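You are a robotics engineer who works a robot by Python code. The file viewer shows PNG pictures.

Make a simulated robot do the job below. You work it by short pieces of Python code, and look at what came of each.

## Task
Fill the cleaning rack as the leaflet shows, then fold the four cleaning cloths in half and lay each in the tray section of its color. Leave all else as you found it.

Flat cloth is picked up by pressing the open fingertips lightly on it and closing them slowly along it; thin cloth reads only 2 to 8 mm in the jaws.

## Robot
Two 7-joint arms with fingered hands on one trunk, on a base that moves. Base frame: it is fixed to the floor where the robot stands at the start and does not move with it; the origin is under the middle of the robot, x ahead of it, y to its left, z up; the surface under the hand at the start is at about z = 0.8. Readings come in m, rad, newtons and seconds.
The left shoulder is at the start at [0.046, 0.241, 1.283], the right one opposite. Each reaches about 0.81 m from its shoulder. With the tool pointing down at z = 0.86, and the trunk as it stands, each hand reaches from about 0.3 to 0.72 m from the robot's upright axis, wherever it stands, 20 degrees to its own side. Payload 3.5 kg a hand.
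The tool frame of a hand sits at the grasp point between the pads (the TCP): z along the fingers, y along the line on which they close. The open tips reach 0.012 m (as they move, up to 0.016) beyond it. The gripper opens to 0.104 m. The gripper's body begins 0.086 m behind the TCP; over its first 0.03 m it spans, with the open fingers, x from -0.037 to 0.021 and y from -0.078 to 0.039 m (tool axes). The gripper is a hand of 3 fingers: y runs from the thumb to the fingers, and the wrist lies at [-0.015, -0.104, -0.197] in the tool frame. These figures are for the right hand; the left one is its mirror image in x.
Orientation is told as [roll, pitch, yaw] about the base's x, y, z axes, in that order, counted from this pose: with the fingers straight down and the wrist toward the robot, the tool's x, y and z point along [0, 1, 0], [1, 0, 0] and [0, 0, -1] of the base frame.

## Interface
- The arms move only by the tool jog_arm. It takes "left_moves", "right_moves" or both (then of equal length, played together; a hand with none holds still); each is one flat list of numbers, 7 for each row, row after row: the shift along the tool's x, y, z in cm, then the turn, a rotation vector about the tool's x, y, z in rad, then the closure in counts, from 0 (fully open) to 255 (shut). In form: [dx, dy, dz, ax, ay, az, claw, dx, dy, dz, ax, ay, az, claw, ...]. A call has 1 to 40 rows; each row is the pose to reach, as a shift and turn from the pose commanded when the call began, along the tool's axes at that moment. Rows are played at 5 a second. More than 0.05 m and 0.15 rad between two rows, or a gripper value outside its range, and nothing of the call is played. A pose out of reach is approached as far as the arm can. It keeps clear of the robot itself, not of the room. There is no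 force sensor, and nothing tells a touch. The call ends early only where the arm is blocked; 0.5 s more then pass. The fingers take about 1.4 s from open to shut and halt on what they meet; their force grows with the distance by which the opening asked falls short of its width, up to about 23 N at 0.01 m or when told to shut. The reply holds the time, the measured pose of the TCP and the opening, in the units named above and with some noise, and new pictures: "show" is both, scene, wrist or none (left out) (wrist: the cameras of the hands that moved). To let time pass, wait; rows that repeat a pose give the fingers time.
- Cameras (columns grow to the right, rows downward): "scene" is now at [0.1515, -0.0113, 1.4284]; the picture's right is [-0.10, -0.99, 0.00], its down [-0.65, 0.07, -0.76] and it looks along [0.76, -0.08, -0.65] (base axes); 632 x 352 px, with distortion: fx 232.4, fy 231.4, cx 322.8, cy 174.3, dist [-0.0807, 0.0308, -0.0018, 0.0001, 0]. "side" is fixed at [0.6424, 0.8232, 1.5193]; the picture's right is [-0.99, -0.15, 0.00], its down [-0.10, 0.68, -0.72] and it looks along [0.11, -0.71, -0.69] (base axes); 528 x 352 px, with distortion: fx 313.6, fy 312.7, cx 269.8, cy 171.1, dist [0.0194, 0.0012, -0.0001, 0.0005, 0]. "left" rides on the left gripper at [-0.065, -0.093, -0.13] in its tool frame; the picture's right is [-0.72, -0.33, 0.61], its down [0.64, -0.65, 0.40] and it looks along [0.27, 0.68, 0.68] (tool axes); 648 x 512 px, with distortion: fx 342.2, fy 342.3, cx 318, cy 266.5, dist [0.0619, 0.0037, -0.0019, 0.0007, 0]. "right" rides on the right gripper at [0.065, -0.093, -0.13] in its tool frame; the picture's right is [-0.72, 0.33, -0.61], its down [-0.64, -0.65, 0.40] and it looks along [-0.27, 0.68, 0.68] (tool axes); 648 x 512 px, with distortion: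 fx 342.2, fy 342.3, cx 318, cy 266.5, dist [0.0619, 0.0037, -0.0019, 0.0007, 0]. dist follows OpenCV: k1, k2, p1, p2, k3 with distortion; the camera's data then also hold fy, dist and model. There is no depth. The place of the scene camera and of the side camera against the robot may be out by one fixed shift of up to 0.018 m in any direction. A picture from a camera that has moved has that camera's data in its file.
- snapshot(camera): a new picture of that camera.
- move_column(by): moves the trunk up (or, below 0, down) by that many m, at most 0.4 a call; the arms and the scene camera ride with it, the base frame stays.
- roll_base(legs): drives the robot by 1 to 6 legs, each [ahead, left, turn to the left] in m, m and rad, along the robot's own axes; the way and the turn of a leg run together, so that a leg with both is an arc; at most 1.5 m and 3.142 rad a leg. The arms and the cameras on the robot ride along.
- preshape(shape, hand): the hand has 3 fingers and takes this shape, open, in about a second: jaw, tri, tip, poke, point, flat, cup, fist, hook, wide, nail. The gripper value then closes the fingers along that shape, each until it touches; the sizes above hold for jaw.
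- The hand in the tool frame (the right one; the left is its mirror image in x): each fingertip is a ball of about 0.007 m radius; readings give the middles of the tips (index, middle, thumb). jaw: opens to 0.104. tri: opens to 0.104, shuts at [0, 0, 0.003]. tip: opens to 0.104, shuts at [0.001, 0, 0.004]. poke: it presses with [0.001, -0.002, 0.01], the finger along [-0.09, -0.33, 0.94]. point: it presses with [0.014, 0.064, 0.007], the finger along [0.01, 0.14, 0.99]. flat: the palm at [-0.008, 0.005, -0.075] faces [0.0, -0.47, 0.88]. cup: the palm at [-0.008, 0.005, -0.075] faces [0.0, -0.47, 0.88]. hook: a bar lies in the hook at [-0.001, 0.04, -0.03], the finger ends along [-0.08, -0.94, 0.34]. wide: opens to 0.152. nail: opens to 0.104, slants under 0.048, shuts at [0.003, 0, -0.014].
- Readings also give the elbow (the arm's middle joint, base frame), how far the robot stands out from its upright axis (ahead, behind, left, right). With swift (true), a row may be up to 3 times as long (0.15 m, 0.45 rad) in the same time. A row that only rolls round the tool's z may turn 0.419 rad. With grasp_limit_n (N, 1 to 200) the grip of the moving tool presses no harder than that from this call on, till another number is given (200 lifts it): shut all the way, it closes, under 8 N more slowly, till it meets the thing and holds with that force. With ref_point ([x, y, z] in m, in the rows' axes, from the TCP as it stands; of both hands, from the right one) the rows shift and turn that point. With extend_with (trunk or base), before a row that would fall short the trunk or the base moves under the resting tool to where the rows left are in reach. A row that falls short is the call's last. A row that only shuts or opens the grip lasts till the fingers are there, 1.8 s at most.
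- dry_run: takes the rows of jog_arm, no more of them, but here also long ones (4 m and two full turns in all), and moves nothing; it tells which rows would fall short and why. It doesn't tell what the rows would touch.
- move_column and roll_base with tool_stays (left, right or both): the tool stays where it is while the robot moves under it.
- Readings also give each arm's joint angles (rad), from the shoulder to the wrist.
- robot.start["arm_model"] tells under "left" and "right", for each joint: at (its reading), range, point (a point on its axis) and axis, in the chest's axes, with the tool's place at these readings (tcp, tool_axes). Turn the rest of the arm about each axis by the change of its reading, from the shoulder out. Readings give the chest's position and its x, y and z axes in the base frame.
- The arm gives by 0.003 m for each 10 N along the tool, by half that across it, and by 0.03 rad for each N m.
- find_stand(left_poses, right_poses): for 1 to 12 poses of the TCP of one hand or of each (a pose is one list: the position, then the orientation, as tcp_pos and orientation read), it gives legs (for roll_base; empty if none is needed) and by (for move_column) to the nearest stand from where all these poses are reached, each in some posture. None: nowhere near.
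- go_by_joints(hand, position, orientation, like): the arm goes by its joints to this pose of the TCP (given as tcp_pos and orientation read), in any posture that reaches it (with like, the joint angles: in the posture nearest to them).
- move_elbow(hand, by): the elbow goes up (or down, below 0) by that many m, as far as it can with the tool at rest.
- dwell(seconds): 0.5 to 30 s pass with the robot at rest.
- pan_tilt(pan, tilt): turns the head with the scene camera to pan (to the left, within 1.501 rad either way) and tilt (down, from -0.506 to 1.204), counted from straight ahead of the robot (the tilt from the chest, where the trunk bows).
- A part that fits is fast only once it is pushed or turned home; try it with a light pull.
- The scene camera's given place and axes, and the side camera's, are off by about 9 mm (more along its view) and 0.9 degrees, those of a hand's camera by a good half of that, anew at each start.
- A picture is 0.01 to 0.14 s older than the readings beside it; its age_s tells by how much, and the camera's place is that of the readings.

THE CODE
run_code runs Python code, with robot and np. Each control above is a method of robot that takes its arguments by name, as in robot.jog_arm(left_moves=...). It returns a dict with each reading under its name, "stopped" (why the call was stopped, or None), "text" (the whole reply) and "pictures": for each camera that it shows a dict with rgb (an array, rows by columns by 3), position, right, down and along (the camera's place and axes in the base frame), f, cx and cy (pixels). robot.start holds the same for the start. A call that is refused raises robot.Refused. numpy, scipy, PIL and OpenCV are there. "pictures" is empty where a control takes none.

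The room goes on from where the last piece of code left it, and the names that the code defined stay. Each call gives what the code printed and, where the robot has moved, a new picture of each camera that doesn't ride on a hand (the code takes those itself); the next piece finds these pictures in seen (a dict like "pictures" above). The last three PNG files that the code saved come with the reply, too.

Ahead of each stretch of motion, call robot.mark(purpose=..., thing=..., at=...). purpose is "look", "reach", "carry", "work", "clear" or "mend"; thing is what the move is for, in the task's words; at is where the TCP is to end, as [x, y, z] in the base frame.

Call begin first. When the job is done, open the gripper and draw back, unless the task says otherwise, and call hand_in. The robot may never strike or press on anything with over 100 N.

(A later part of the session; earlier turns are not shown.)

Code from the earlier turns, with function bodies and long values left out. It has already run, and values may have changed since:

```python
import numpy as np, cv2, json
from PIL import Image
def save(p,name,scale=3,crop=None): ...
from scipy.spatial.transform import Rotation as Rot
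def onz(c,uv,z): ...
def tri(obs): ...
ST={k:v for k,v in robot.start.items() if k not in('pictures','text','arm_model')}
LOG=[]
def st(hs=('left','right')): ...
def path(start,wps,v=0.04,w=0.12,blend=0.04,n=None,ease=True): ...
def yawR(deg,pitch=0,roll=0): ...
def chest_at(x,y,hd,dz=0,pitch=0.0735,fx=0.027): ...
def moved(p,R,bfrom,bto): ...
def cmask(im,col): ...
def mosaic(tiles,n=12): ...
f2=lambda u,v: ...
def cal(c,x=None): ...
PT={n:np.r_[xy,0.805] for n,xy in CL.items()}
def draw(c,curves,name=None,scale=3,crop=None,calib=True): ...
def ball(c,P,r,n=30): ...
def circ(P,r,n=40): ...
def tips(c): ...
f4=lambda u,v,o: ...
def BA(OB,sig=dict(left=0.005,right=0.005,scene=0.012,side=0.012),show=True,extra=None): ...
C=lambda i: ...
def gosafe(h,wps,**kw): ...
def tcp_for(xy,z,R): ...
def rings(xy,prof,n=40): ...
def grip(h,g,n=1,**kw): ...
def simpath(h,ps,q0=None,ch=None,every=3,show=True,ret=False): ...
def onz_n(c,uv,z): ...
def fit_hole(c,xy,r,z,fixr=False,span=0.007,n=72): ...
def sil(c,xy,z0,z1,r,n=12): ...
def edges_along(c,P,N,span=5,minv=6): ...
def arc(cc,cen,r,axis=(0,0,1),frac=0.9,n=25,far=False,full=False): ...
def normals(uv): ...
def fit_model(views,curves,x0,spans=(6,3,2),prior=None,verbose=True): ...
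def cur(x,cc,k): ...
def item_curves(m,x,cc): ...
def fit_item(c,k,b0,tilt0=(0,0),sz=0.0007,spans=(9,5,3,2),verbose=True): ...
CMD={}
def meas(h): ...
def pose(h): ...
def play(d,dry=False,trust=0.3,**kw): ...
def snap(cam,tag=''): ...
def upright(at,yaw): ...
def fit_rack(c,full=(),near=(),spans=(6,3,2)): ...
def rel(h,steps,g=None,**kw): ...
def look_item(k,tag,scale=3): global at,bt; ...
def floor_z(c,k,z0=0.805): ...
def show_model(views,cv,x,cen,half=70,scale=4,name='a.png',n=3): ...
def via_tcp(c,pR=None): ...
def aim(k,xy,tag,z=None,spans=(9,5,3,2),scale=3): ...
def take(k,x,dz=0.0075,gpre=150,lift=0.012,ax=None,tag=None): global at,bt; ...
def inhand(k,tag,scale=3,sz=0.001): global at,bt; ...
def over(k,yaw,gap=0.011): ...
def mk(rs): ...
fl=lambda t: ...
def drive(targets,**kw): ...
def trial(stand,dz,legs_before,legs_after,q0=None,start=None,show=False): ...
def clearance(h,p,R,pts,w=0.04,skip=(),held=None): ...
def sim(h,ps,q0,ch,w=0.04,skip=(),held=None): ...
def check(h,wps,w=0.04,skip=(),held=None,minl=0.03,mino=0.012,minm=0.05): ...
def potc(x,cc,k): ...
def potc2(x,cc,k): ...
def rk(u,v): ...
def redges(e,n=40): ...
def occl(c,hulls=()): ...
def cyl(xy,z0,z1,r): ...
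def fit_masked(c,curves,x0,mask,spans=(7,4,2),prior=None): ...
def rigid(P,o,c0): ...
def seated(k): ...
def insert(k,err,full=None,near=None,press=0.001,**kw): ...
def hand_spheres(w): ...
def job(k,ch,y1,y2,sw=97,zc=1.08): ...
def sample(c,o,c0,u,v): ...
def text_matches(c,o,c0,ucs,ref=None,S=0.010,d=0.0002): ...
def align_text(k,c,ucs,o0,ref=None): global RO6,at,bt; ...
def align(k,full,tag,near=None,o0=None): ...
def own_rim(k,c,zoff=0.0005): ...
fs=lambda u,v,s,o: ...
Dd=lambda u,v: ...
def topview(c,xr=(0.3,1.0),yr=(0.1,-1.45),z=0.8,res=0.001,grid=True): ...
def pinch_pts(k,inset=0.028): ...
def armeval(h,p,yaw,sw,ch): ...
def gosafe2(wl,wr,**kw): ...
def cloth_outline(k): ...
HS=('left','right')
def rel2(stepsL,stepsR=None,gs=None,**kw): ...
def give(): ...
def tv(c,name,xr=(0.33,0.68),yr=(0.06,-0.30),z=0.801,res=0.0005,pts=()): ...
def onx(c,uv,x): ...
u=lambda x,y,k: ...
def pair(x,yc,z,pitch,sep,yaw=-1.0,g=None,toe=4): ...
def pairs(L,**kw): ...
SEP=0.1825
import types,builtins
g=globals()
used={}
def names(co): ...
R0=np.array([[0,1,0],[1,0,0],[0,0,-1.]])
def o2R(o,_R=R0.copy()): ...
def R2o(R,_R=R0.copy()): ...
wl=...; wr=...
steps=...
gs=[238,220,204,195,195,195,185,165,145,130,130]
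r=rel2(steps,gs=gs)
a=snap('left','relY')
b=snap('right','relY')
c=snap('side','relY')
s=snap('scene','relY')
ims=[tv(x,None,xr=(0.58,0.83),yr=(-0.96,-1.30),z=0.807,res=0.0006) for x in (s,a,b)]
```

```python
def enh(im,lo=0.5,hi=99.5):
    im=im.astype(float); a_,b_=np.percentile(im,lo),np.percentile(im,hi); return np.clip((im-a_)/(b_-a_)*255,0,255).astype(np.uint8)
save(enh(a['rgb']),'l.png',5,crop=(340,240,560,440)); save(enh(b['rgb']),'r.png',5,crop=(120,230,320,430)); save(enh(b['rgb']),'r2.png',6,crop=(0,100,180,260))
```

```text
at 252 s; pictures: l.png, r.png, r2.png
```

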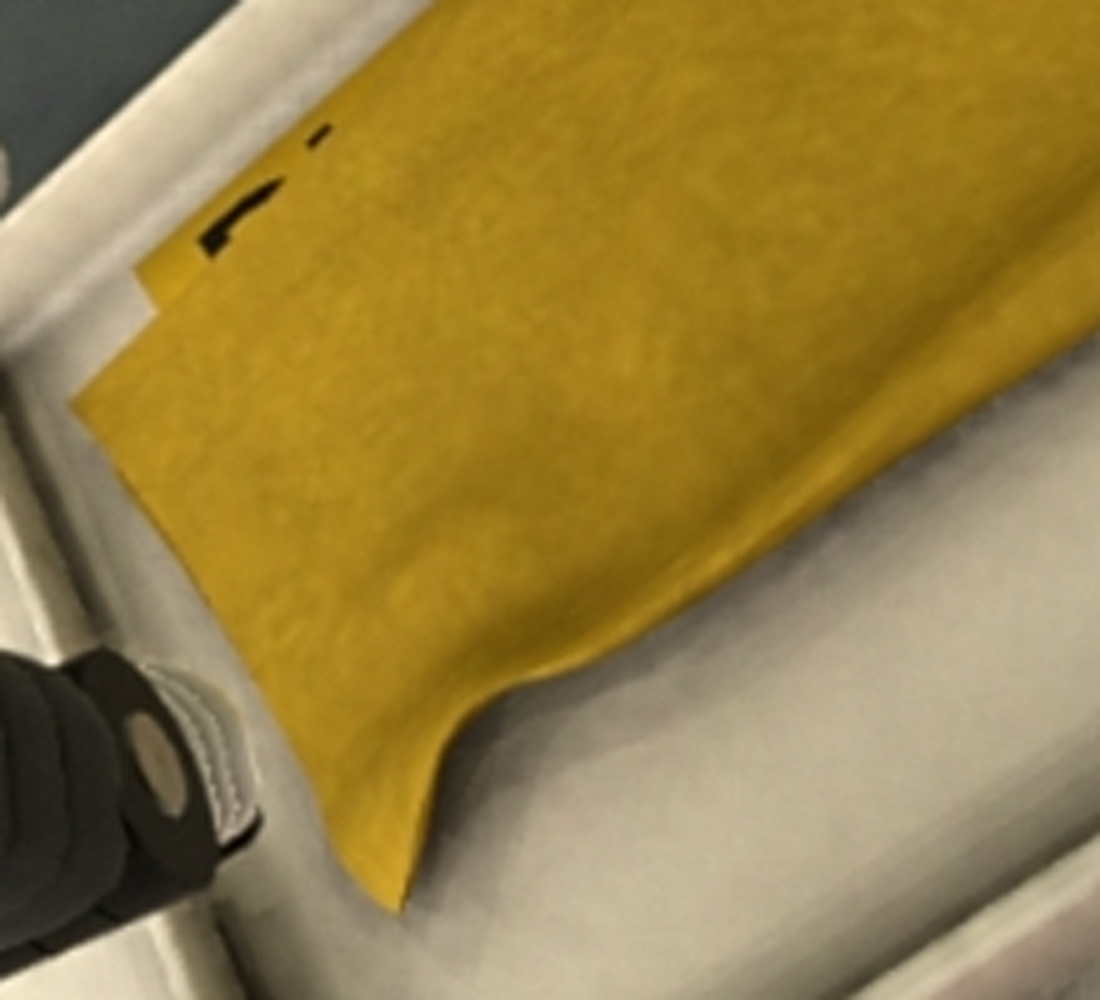

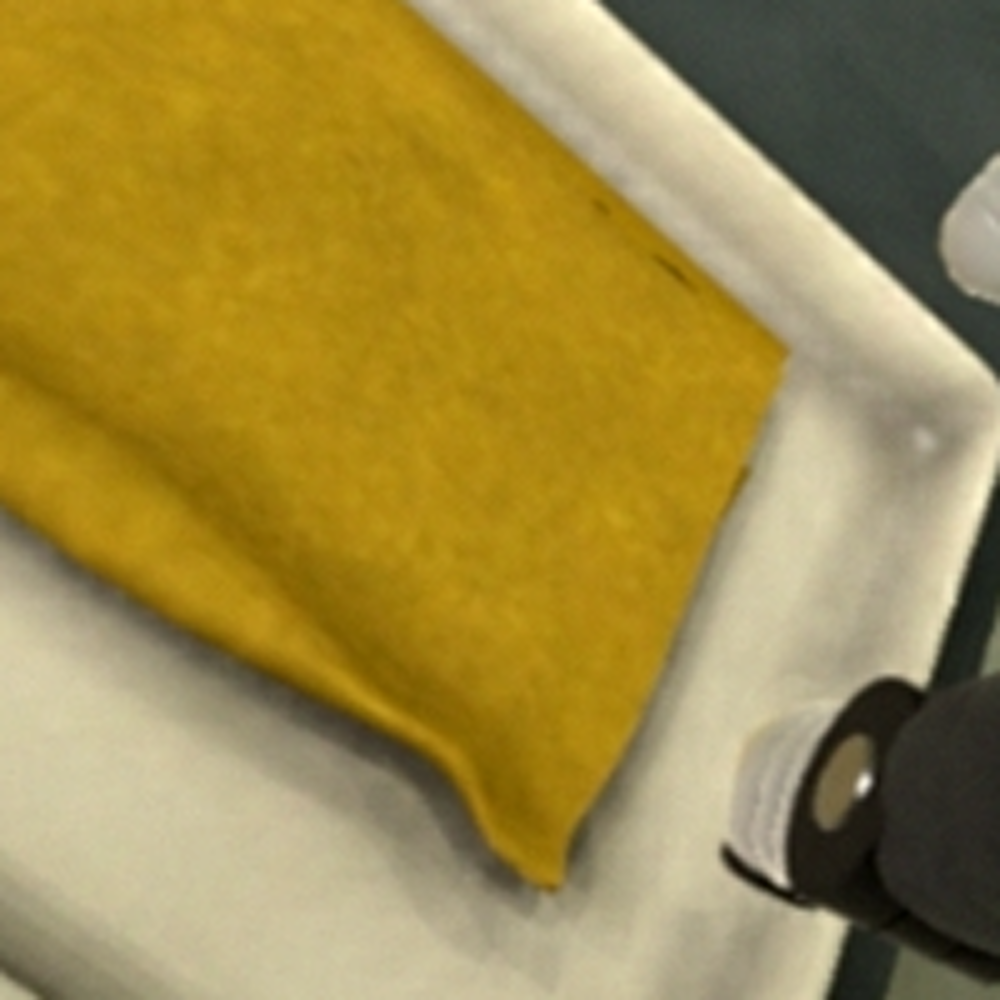

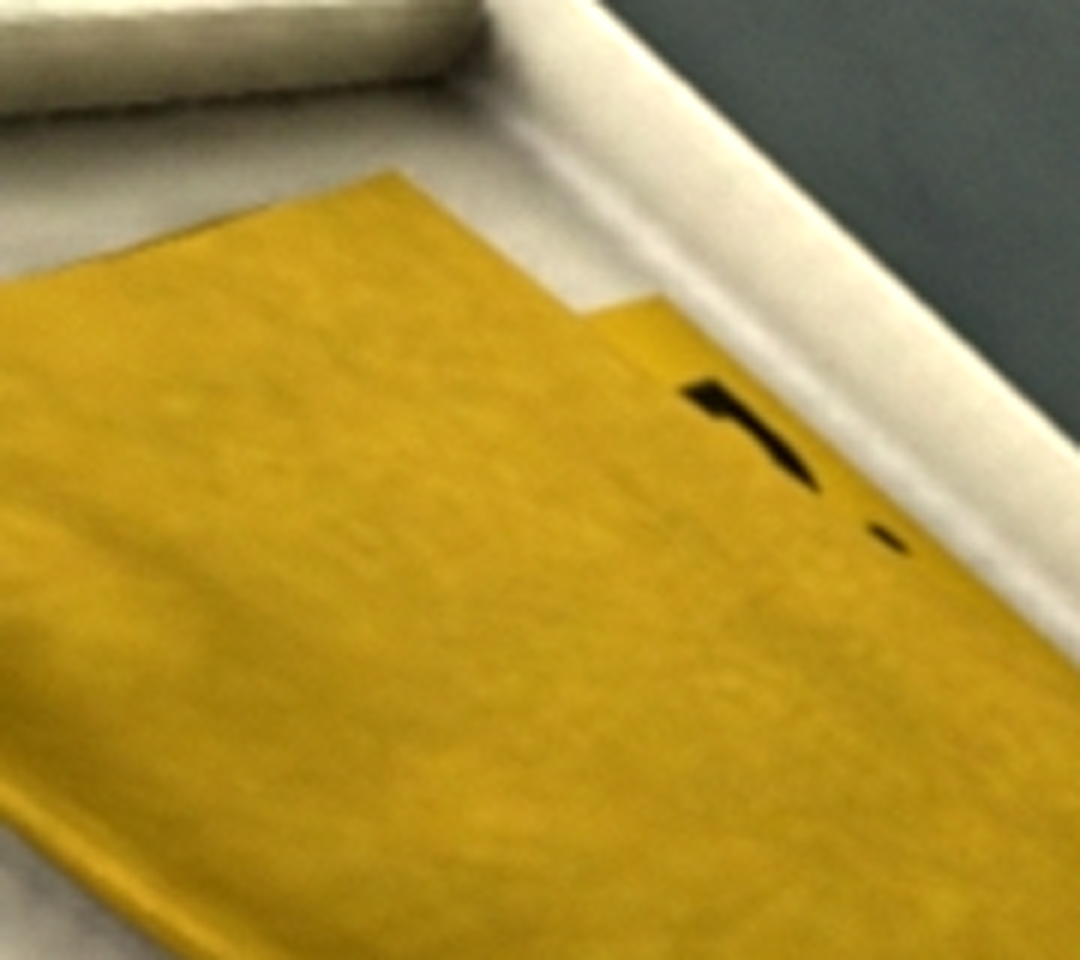

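```python
save(enh(a['rgb']),'l.png',7,crop=(500,110,648,250))
Ac,Bc=cal(a),cal(b)
def px(x,y,k,crop): return ((x+.5)/k-.5+crop[0],(y+.5)/k-.5+crop[1])
cL=(340,240);cR=(120,230);cR2=(0,100)
print('top L',tri([(Ac,px(70,403,5,cL)),(Bc,px(393,170,6,cR2))]), onz(Ac,px(70,403,5,cL),0.808))
print('bot L',onz(Ac,px(115,465,5,cL),0.806),onz(Bc,px(275,204,6,cR2),0.806))
print('label L',tri([(Ac,px(132,268,5,cL)),(Bc,px(660,295,6,cR2))]))
print('bot R',onz(Bc,px(750,467,5,cR),0.806),'top R ~',onz(Bc,px(775,385,5,cR),0.808),'label R',onz(Bc,px(790,350,5,cR),0.805))
print('fold L',onz(Ac,px(400,912,5,cL),0.812),'fold R',onz(Bc,px(558,890,5,cR),0.812))
im=tv(b,None,xr=(0.72,0.80),yr=(-1.18,-1.27),z=0.807,res=0.0001); im2=tv(a,None,xr=(0.72,0.80),yr=(-1.18,-1.27),z=0.807,res=0.0001)
def enh2(im):
    g=im.astype(float)[...,:2].mean(2); m=cmask(im,'y')>0; lo,hi=np.percentile(g[m],[1,99.5]); return np.clip((g-lo)/(hi-lo)*255,0,255).astype(np.uint8)
Image.fromarray(np.hstack([enh2(im),enh2(im2)])).save('t1.png')
```

```text
top L (array([ 0.7734, -0.9973,  0.807 ]), [np.float64(0.0003417133358019532), np.float64(0.0003417133358018756)]) [ 0.7727 -0.9976  0.808 ]
bot L [ 0.7522 -0.9994  0.806 ] [ 0.7527 -0.9988  0.806 ]
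label L (array([ 0.7965, -1.0232,  0.8038]), [np.float64(0.00047333593911204905), np.float64(0.000473335939112303)])
bot R [ 0.752  -1.2466  0.806 ] top R ~ [ 0.774  -1.2425  0.808 ] label R [ 0.79   -1.2428  0.805 ]
fold L [ 0.6424 -1.0084  0.812 ] fold R [ 0.6494 -1.248   0.812 ]
at 252 s; pictures: l.png, t1.png
```

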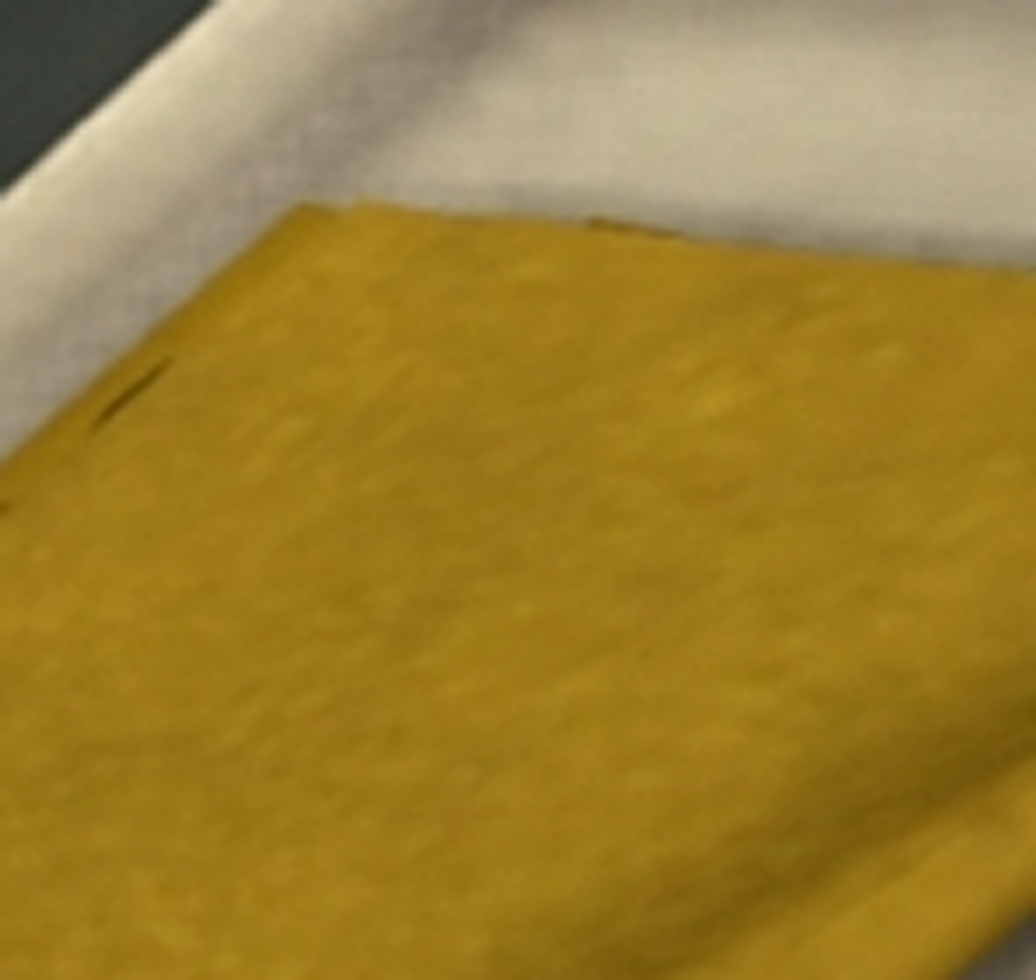

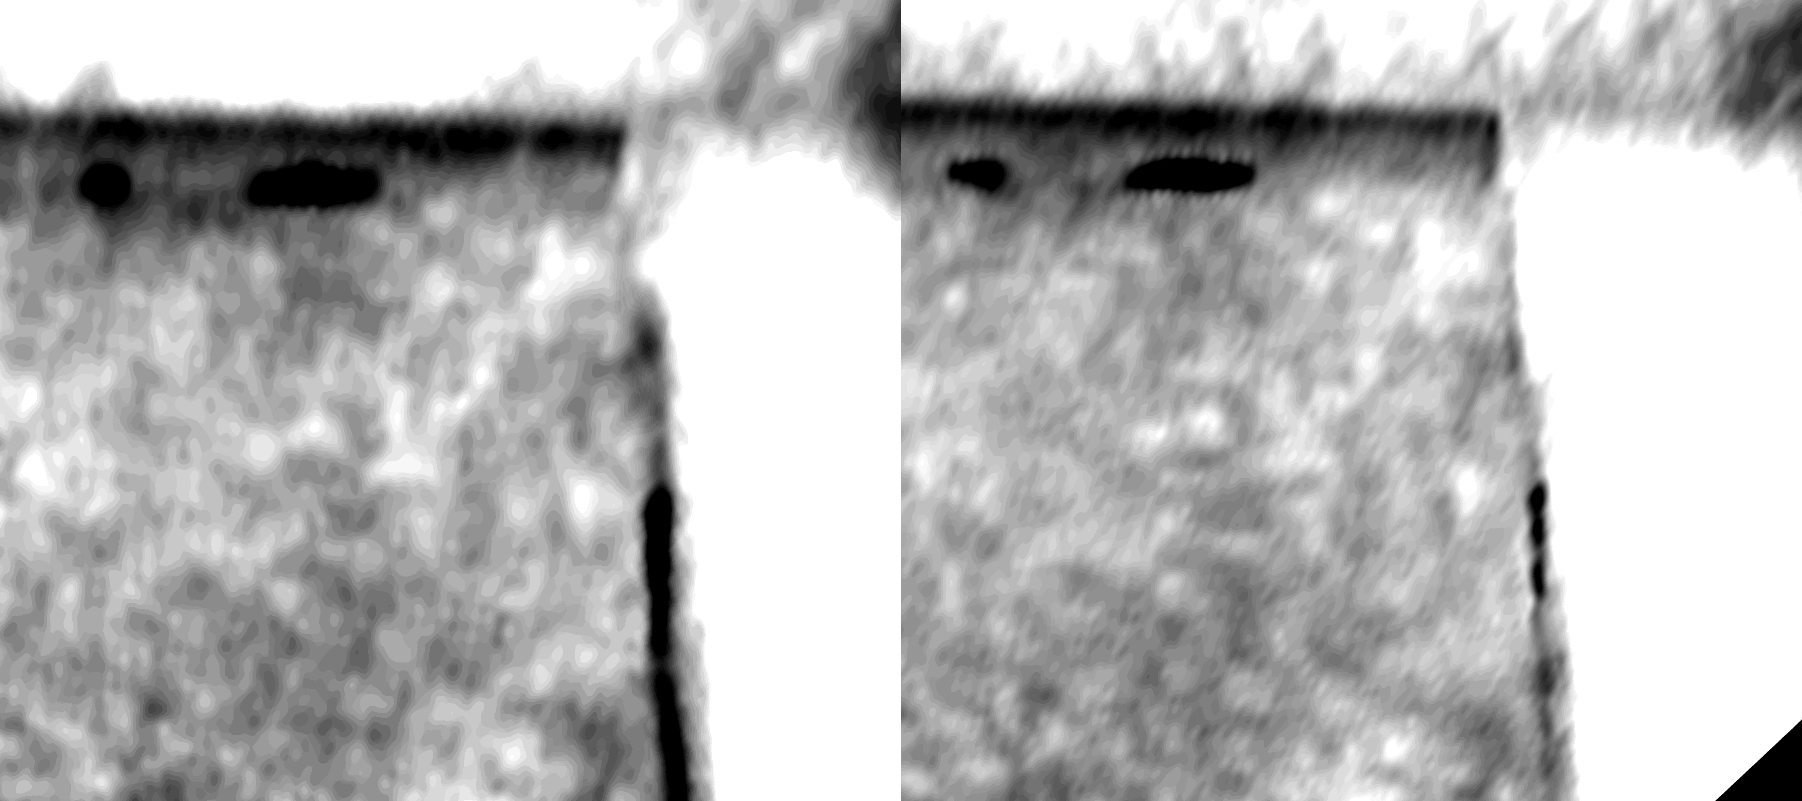

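```python
robot.mark(purpose='work',thing='yellow cloth',at=[0.70,-1.126,0.817])
wl,wr=pairs([(0.695,-1.126,0.87,0),(0.70,-1.126,0.826,0)],sep=0.176,g=215)
r=gosafe2(wl,wr,v=0.03,blend=0.03); give()
for h in HS: CMD[h]=((wl if h=='left' else wr)[-1][0]+(pose(h)[0]-(wl if h=='left' else wr)[-1][0]),pose(h)[1])
off={h:meas(h)[0]-pose(h)[0] for h in HS}
r=rel2([[0,0,-0.004],[0,0,-0.007],[0,0,-0.0085]]); give()
a=snap('left','touch2Y');b=snap('right','touch2Y')
Image.fromarray(np.hstack([a['rgb'],b['rgb']])).save('lr.png')
```

```text
left cmd [ 0.7017 -1.0375  0.8258] meas [ 0.7021 -1.0362  0.8253] give mm [ 0.4  1.3 -0.5] ori [-0.001, -0.002, -0.088] w 0.0186 [[-0.006, 0.0145, 0.0026], [0.0116, 0.0138, 0.0028], [-0.001, -0.0126, 0.0021]]
right cmd [ 0.6991 -1.2144  0.826 ] meas [ 0.7005 -1.2154  0.8261] give mm [ 1.4 -1.   0.1] ori [0.0, 0.001, 0.049] w 0.0169 [[0.0061, 0.0139, 0.004], [-0.0117, 0.0145, 0.0039], [-0.0008, -0.0151, 0.0029]]
left cmd [ 0.7017 -1.0375  0.8173] meas [ 0.7023 -1.037   0.8177] give mm [0.6 0.5 0.4] ori [-0.001, -0.004, -0.088] w 0.016 [[-0.0062, 0.0154, 0.0037], [0.0108, 0.0145, 0.0045], [-0.0001, -0.016, 0.0027]]
right cmd [ 0.6991 -1.2144  0.8175] meas [ 0.6999 -1.2151  0.8172] give mm [ 0.8 -0.7 -0.3] ori [0.0, 0.001, 0.049] w 0.0168 [[0.0061, 0.0139, 0.004], [-0.0117, 0.0145, 0.0039], [0.0005, -0.0166, 0.003]]
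at 254 s; pictures: scene, side, lr.png
```

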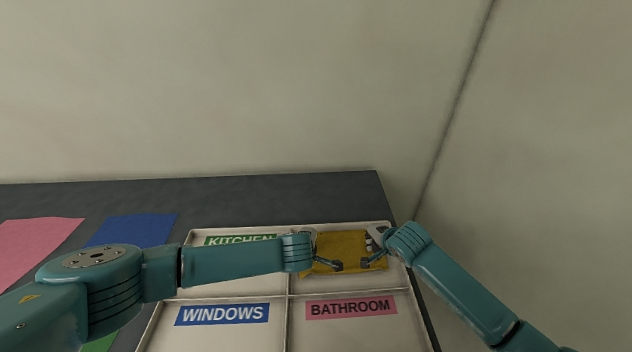

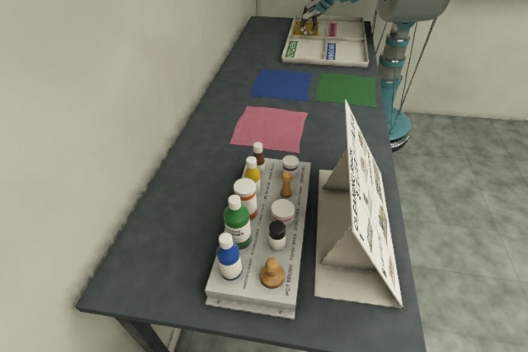

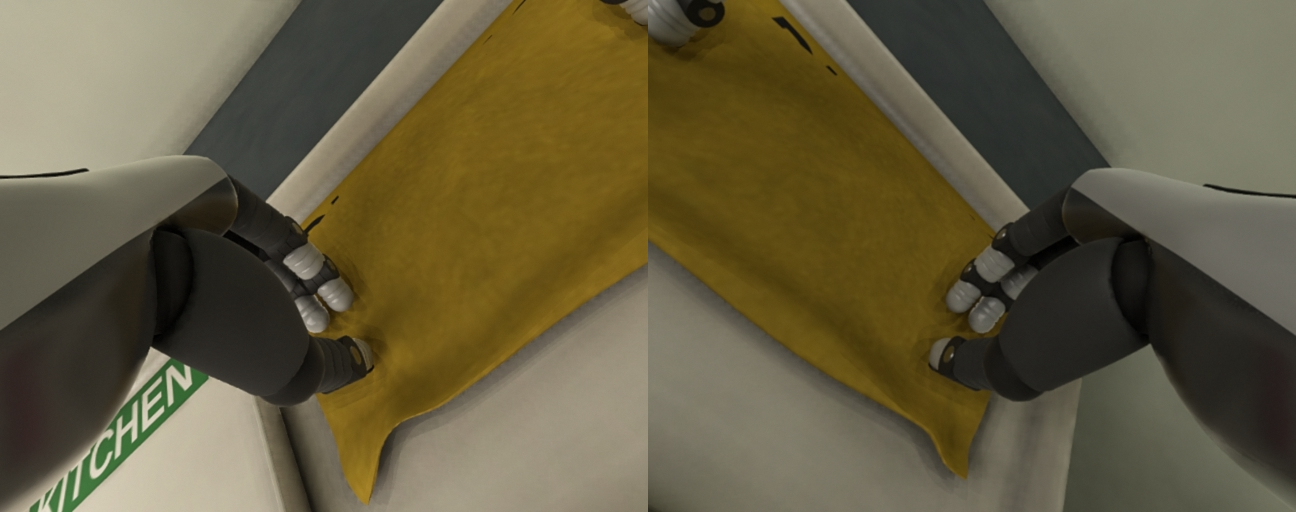

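```python
n=6
sl=[[0,0,-0.0012]]+[[-0.023*(i+1)/n,0,-0.0012] for i in range(n)]
sr=[[0,0,-0.002]]+[[-0.031*(i+1)/n,0,-0.002] for i in range(n)]
robot.mark(purpose='work',thing='yellow cloth',at=[0.674,-1.126,0.816])
r=rel2(sl,sr); give()
a=snap('left','slidY');b=snap('right','slidY');s=snap('scene','slidY')
Image.fromarray(np.hstack([a['rgb'],b['rgb']])).save('lr.png')
ims=[tv(x,None,xr=(0.58,0.83),yr=(-0.96,-1.30),z=0.807,res=0.0006) for x in (s,a,b)]
Image.fromarray(np.hstack(ims)).save('t1.png')
```

```text
left cmd [ 0.6787 -1.0375  0.8161] meas [ 0.6796 -1.0372  0.8172] give mm [0.9 0.3 1.1] ori [-0.001, -0.006, -0.091] w 0.0155 [[-0.0062, 0.0154, 0.0037], [0.0101, 0.0156, 0.0037], [-0.0001, -0.016, 0.0027]]
right cmd [ 0.6681 -1.2144  0.8155] meas [ 0.67   -1.215   0.8179] give mm [ 1.9 -0.6  2.4] ori [0.001, -0.004, 0.049] w 0.0138 [[0.0061, 0.0139, 0.004], [-0.0117, 0.0145, 0.0039], [-0.0001, -0.0146, 0.0032]]
at 257 s; pictures: scene, side, lr.png, t1.png
```

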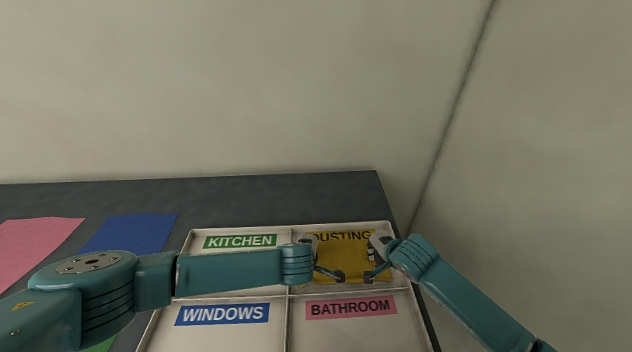

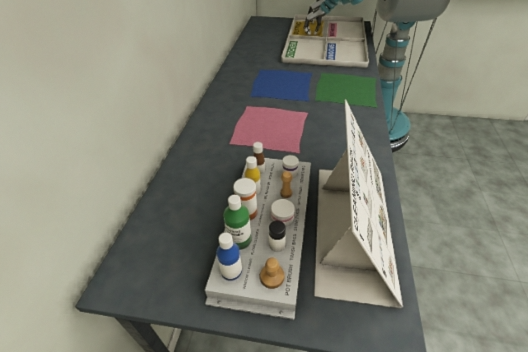

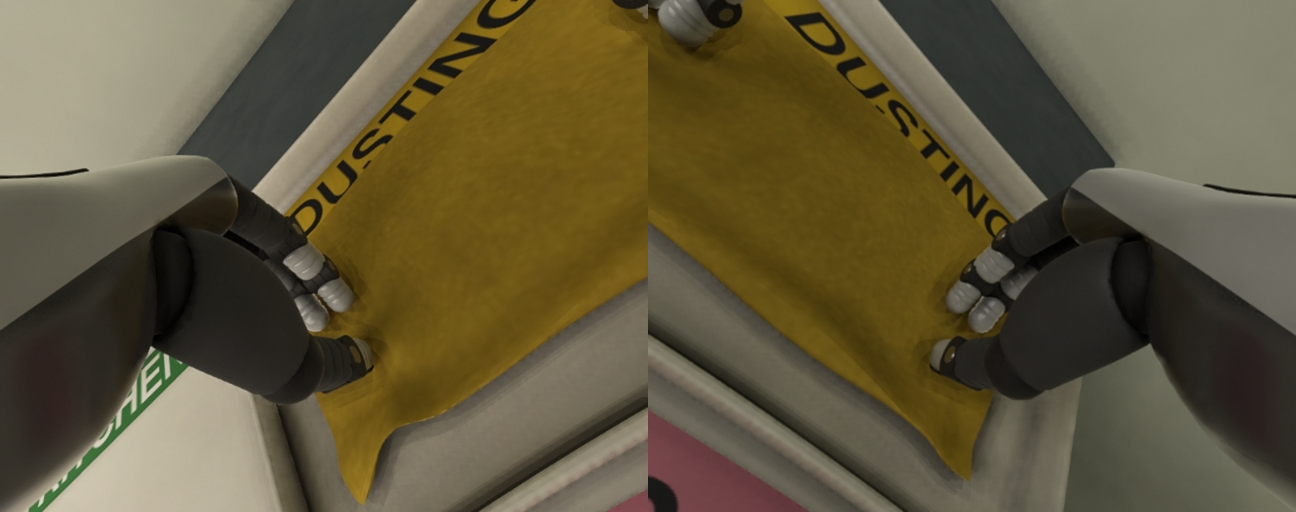

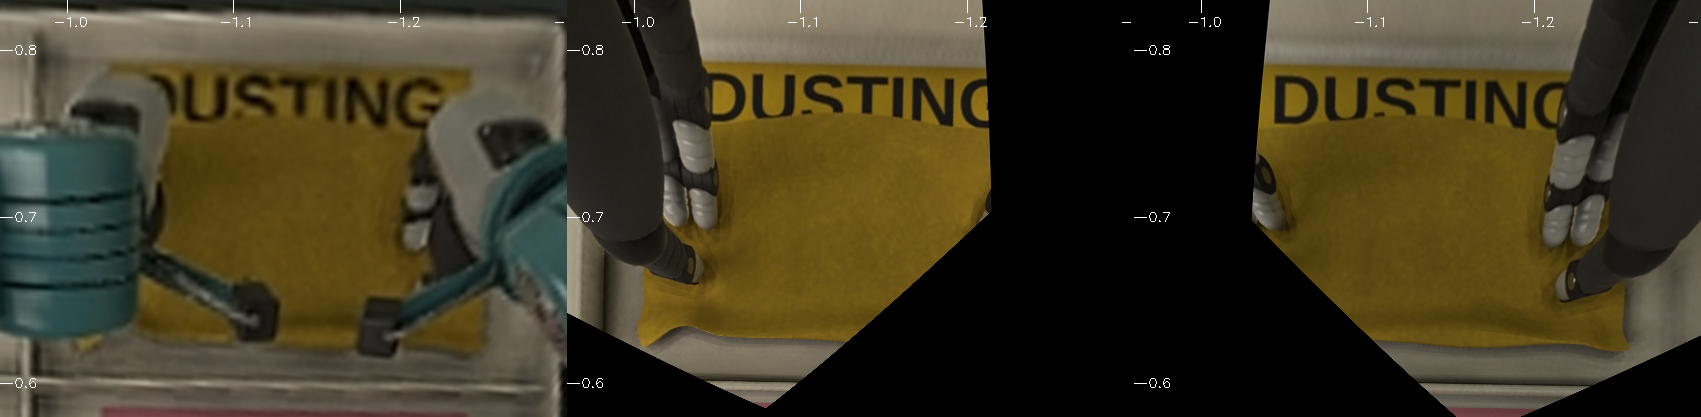

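```python
def last(cam,tag): return [x for x in LOG if x['cam']==cam and x['tag']==tag][-1]
a1,a2,b1,b2=last('left','relY'),last('left','touch2Y'),last('right','relY'),last('right','touch2Y')
Image.fromarray(np.hstack([cv2.resize(enh(a2['rgb'])[330:512,300:500],None,fx=4.5,fy=4.5,interpolation=cv2.INTER_CUBIC),cv2.resize(enh(b2['rgb'])[330:512,170:370],None,fx=4.5,fy=4.5,interpolation=cv2.INTER_CUBIC)])).save('t1.png')
print('tip L',tri([(cal(a1),px(400,912,5,cL)),(cal(a2),(367.5,504.5))]))
print('tip R',tri([(cal(b1),px(558,890,5,cR)),(cal(b2),(966.5-648,478))]))
print('kink L',tri([(cal(a1),px(475,710,5,cL)),(cal(a2),(393,427))]))
print('kink R',tri([(cal(b1),px(445,770,5,cR)),(cal(b2),(927-648,433))]))
a3,b3=last('left','rimY'),last('right','rimY')
Image.fromarray(np.hstack([cv2.resize(enh(a3['rgb'])[250:490,290:648],None,fx=2.6,fy=2.6,interpolation=cv2.INTER_CUBIC),cv2.resize(enh(b3['rgb'])[250:490,0:358],None,fx=2.6,fy=2.6,interpolation=cv2.INTER_CUBIC)])).save('t2.png')
```

```text
tip L (array([ 0.6426, -1.0086,  0.8108]), [np.float64(0.000746606656699979), np.float64(0.000746606656699835)])
tip R (array([ 0.6481, -1.2475,  0.8144]), [np.float64(0.00040422866997776805), np.float64(0.00040422866997787913)])
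kink L (array([ 0.6543, -1.0351,  0.8182]), [np.float64(0.0006240789225181785), np.float64(0.0006240789225179844)])
kink R (array([ 0.6527, -1.2233,  0.8137]), [np.float64(0.00023683911041623087), np.float64(0.00023683911041592998)])
at 257 s; pictures: t1.png, t2.png
```

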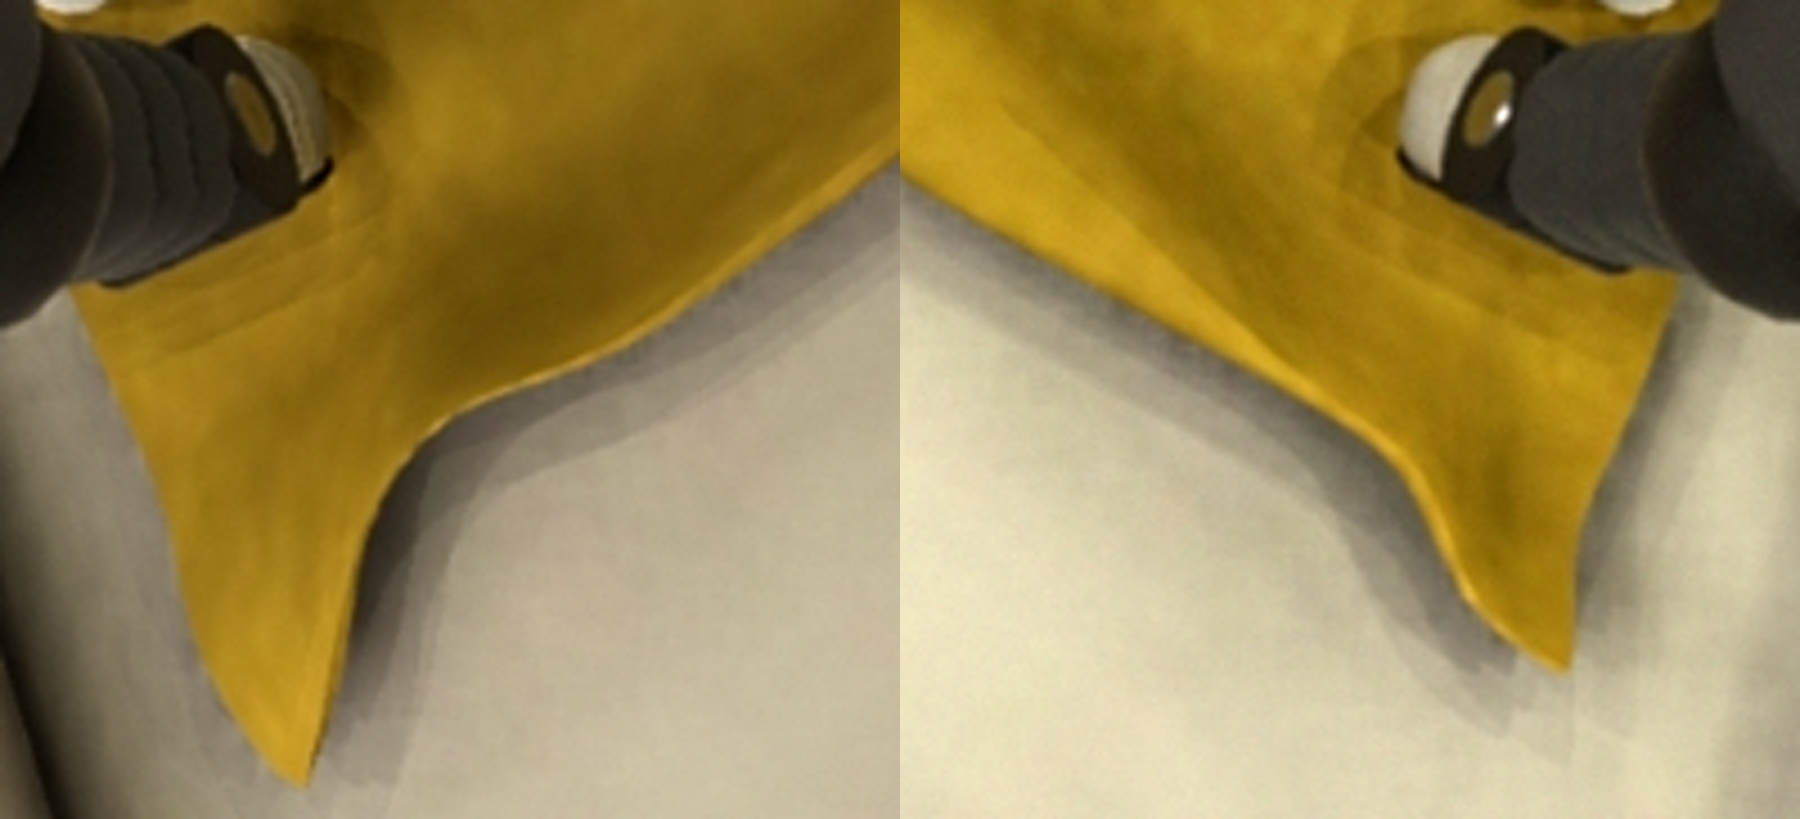

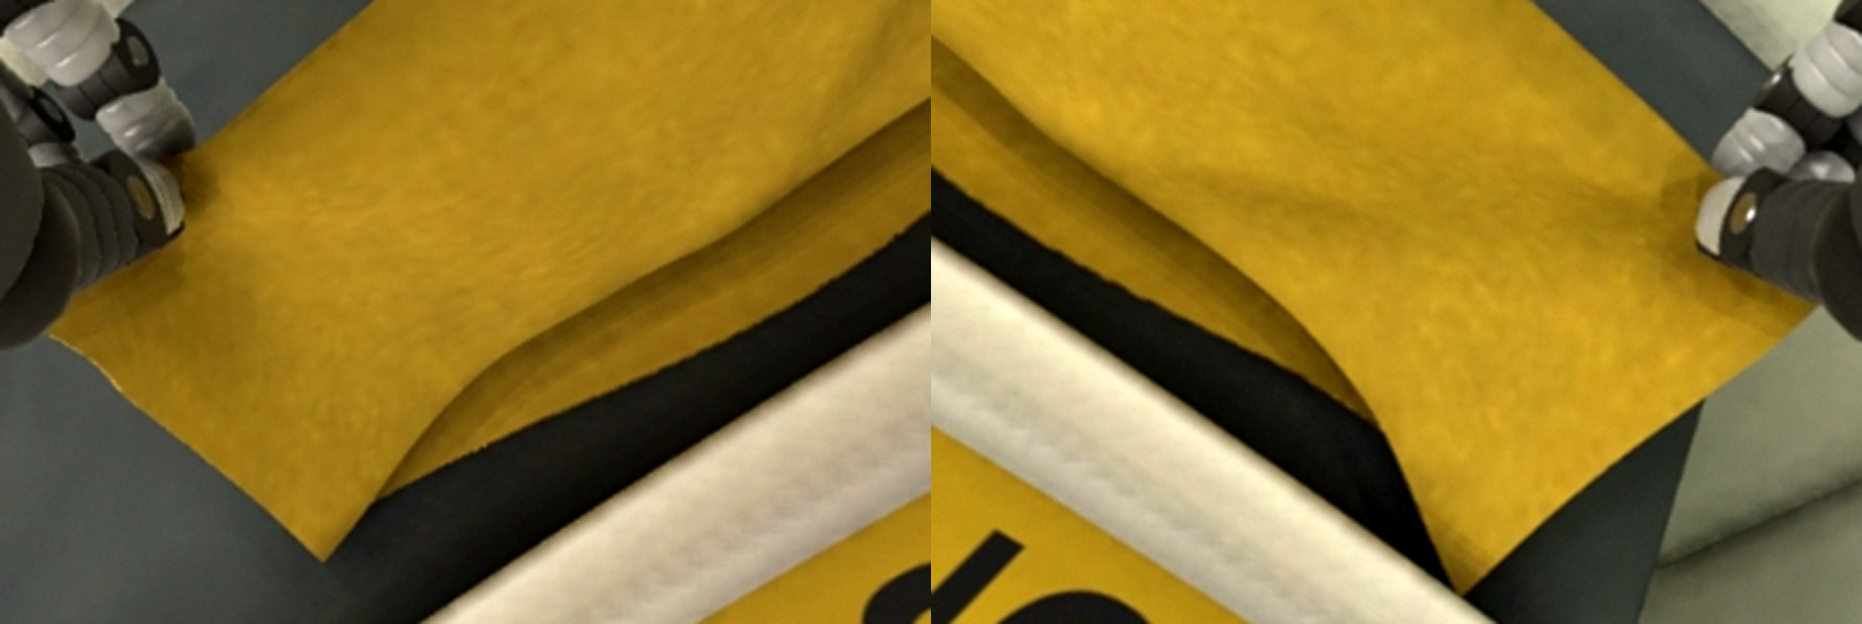

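```python
robot.mark(purpose='clear',thing='yellow cloth',at=[0.77,-1.07,0.92])
bx,by,bh=ST['robot x, y, heading']
wl=[(pose('left')[0]+[0,0,0.045],None,200)]; wr=[(pose('right')[0]+[0,0,0.045],None,200)]
l2,r2=pair(0.77,by,0.92,0,0.182,yaw=-0.7,g=130)
r=gosafe2(wl+[l2],wr+[r2],v=0.035,blend=0.025); give()
a=snap('left','offY');b=snap('right','offY');s=snap('scene','offY')
ims=[tv(x,None,xr=(0.58,0.83),yr=(-0.96,-1.30),z=0.807,res=0.0006) for x in (s,a,b)]
Image.fromarray(np.hstack(ims)).save('t1.png')
Lb,Rb,ywb=pinch_pts('b',0.035); print(Lb,Rb,ywb,[PT['b'+k].round(4) for k in('FL','FR','NL','NR')])
ch=chest_at(0.205,-0.459,0,dz=-0.003)
for h,P_,yy in(('left',Lb,-4.7),('right',Rb,3.3)):
    p_,R_=moved(*pose(h),(bx,by,bh),(0.205,-0.459,0))
    ps=path((p_,R_,130),[([P_[0]+0.012,P_[1],0.81],yawR(yy,0),130),([P_[0]+0.012,P_[1],0.9],None,None),([0.72,P_[1],0.985],None,None)])
    print(h,sim(h,[(p_,R_,130)]+ps,ST[h+'_joint angles'],ch)[1],sim(h,[(p_,R_,130)]+ps[:4],ST[h+'_joint angles'],ch)[1])
```

```text
left cmd [ 0.7705 -0.956   0.9198] meas [ 0.769  -0.9554  0.9193] give mm [-1.5  0.6 -0.5] ori [-0.002, -0.001, -0.083] w 0.0489 [[-0.0066, 0.0318, 0.0042], [0.011, 0.0331, 0.0037], [0.0001, -0.032, 0.0025]]
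right cmd [ 0.7687 -1.1379  0.92  ] meas [ 0.7683 -1.1371  0.92  ] give mm [-0.4  0.8  0. ] ori [0.001, 0.001, 0.056] w 0.0494 [[0.0066, 0.0318, 0.0035], [-0.0115, 0.0321, 0.0041], [-0.0011, -0.0333, 0.0031]]
[ 0.7841 -0.371 ] [ 0.782  -0.5473] -0.6902717322474656 [array([ 0.9092, -0.3366,  0.799 ]), array([ 0.9064, -0.5826,  0.7988]), array([ 0.6599, -0.3354,  0.799 ]), array([ 0.6568, -0.5821,  0.7988])]
left leaf 0.159(20) obj 0.350(purple 36) m 0.68 e 0.000 sw 84 d 0.399 leaf 0.168(20) obj 0.350(purple 36) m 0.70 e 0.000 sw 85 d 0.510
right leaf 0.541(11) obj 0.587(purple 11) m 0.35 e 0.000 sw 31 d 0.400 leaf 0.551(11) obj 0.587(purple 11) m 0.51 e 0.000 sw 31 d 0.509
at 259 s; pictures: scene, side, t1.png
```

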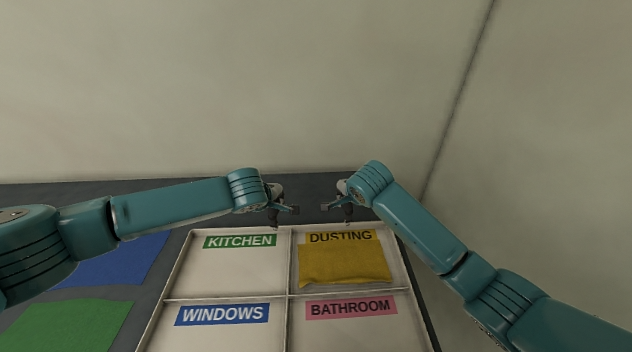

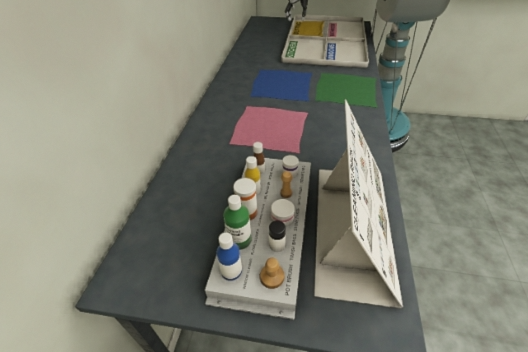

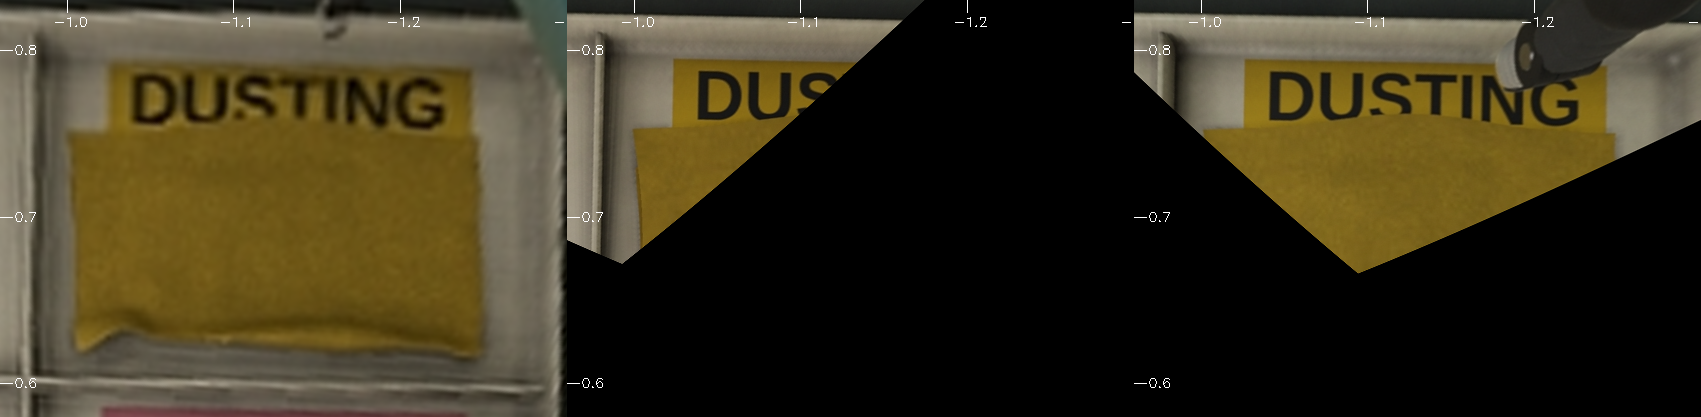

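```python
robot.mark(purpose='reach',thing='blue cloth',at=[0.795,-0.459,0.81])
r=drive([(0.205,-0.459,0.0)]); print(r['stopped']); st()
a=snap('left','standB');b=snap('right','standB');s=snap('scene','standB');c=snap('side','standB')
Pb=[PT['b'+k] for k in('FL','FR','NL','NR')]
ims=[tv(x,None,xr=(0.62,0.95),yr=(-0.29,-0.63),z=0.80,res=0.0007,pts=Pb) for x in (s,a,b,c)]
Image.fromarray(np.hstack(ims)).save('t1.png')
```

```text
None
left [0.7697, -0.372, 0.9197] [-0.001, -0.001, -0.09] w 0.0491 elb [0.5171, -0.1142, 1.1764] q [1.278, 0.429, -1.58, 1.497, 0.632, -1.093, 1.218]
right [0.7689, -0.5533, 0.9203] [0.003, 0.0, 0.047] w 0.0494 elb [0.4498, -0.7323, 1.0504] q [0.707, 0.187, -0.675, 1.513, 0.164, -1.368, 0.616]
base [0.2057, -0.4524, -0.001] chest [0.2318, -0.455, 1.2814] [0.9972, -0.003, -0.0753] t 262.0
at 262 s; pictures: scene, side, t1.png
```

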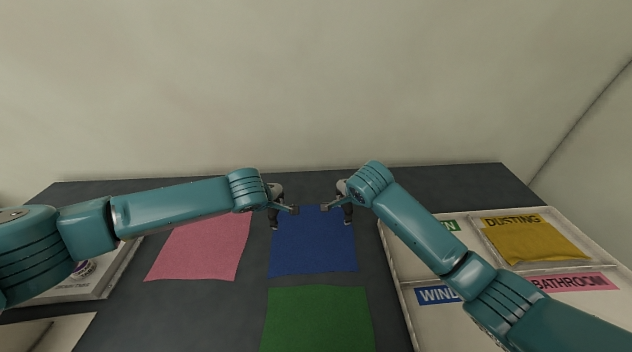

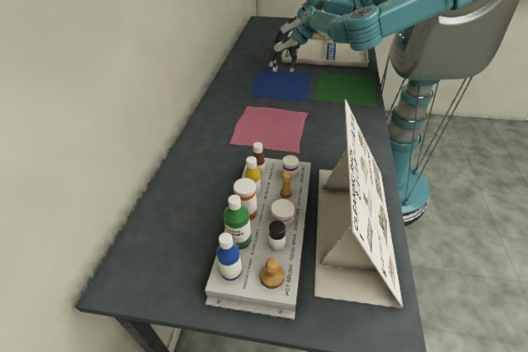

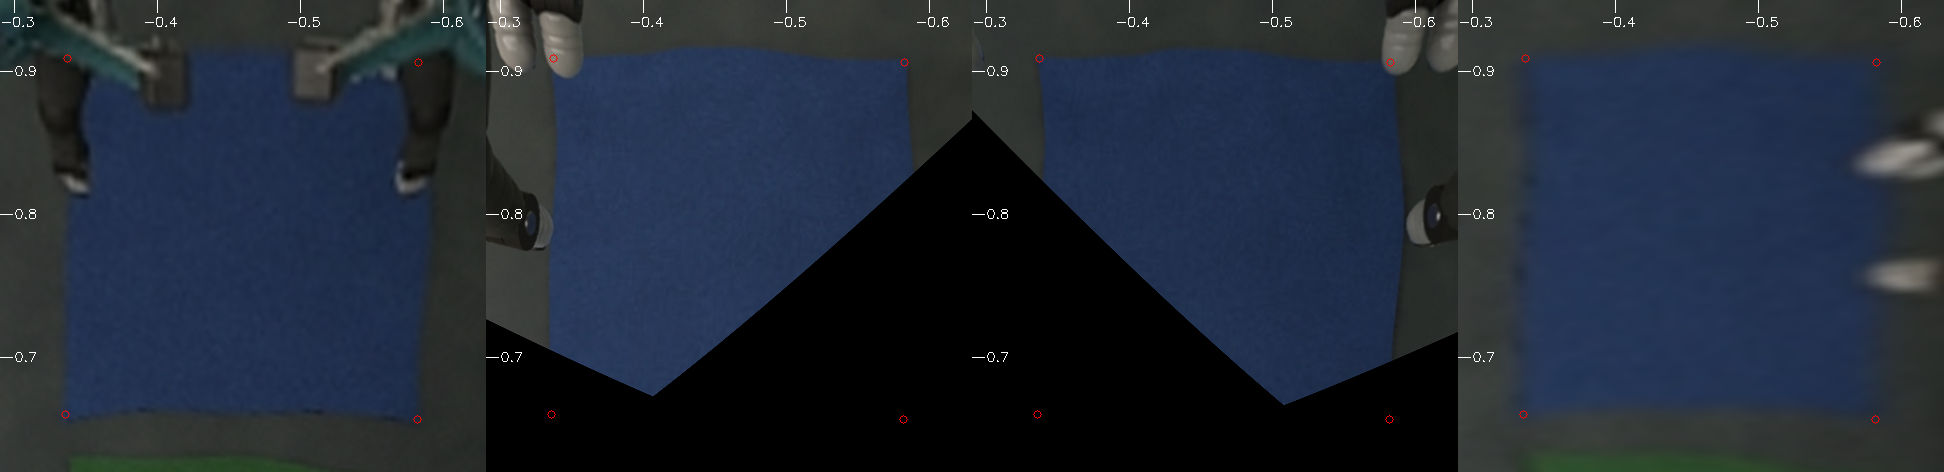

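```python
def touch(PL,PR,yaw,zc=0.810,g=130,pre=(),v=0.035):
    RL_,RR_=yawR(yaw-4,-1),yawR(yaw+4,-1)
    wl=[(np.r_[PL,0.865],RL_,g),(np.r_[PL,0.826],RL_,g)]; wr=[(np.r_[PR,0.865],RR_,g),(np.r_[PR,0.826],RR_,g)]
    gosafe2(wl,wr,v=v,blend=0.025)
    d={}
    for h,P_,R_ in(('left',PL,RL_),('right',PR,RR_)):
        pm,Rm=meas(h); CMD[h]=(0.5*(pose(h)[0]+pm),pose(h)[1])
        d[h]=[(np.r_[P_,z],R_,g) for z in(0.818,0.813,zc)]
    r=play(d,trust=0); give(); return r
def pinch(g0=130,n=13):
    gs=list(np.linspace(g0+8,255,n))+[255]
    r=rel2([[0,0,0]]*len(gs),gs=gs); print(r['stopped']); give(); return r
PLb=np.array([0.7841+0.013,-0.372]); PRb=np.array([0.782+0.013,-0.554])
r=touch(PLb,PRb,-0.7)
a=snap('left','touchB');b=snap('right','touchB')
Image.fromarray(np.hstack([a['rgb'],b['rgb']])).save('lr.png')
print(np.round(tips(a),4),np.round(tips(b),4))
```

```text
left cmd [ 0.7971 -0.372   0.81  ] meas [ 0.797  -0.37    0.8123] give mm [-0.1  2.   2.3] ori [0.0, -0.017, -0.081] w 0.0494 [[-0.0066, 0.0318, 0.0042], [0.011, 0.0331, 0.0037], [0.0009, -0.0329, 0.0031]]
right cmd [ 0.795 -0.554  0.81 ] meas [ 0.7944 -0.5528  0.8129] give mm [-0.6  1.2  2.9] ori [-0.003, -0.015, 0.056] w 0.0512 [[0.0066, 0.0318, 0.0035], [-0.0114, 0.0326, 0.0045], [-0.001, -0.0341, 0.0026]]
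[[ 0.8282 -0.3792  0.8086]
 [ 0.8309 -0.3617  0.8092]
 [ 0.7643 -0.3664  0.8086]] [[ 0.8258 -0.5444  0.8099]
 [ 0.8277 -0.5624  0.8089]
 [ 0.7605 -0.5557  0.8098]]
at 264 s; pictures: scene, side, lr.png
```

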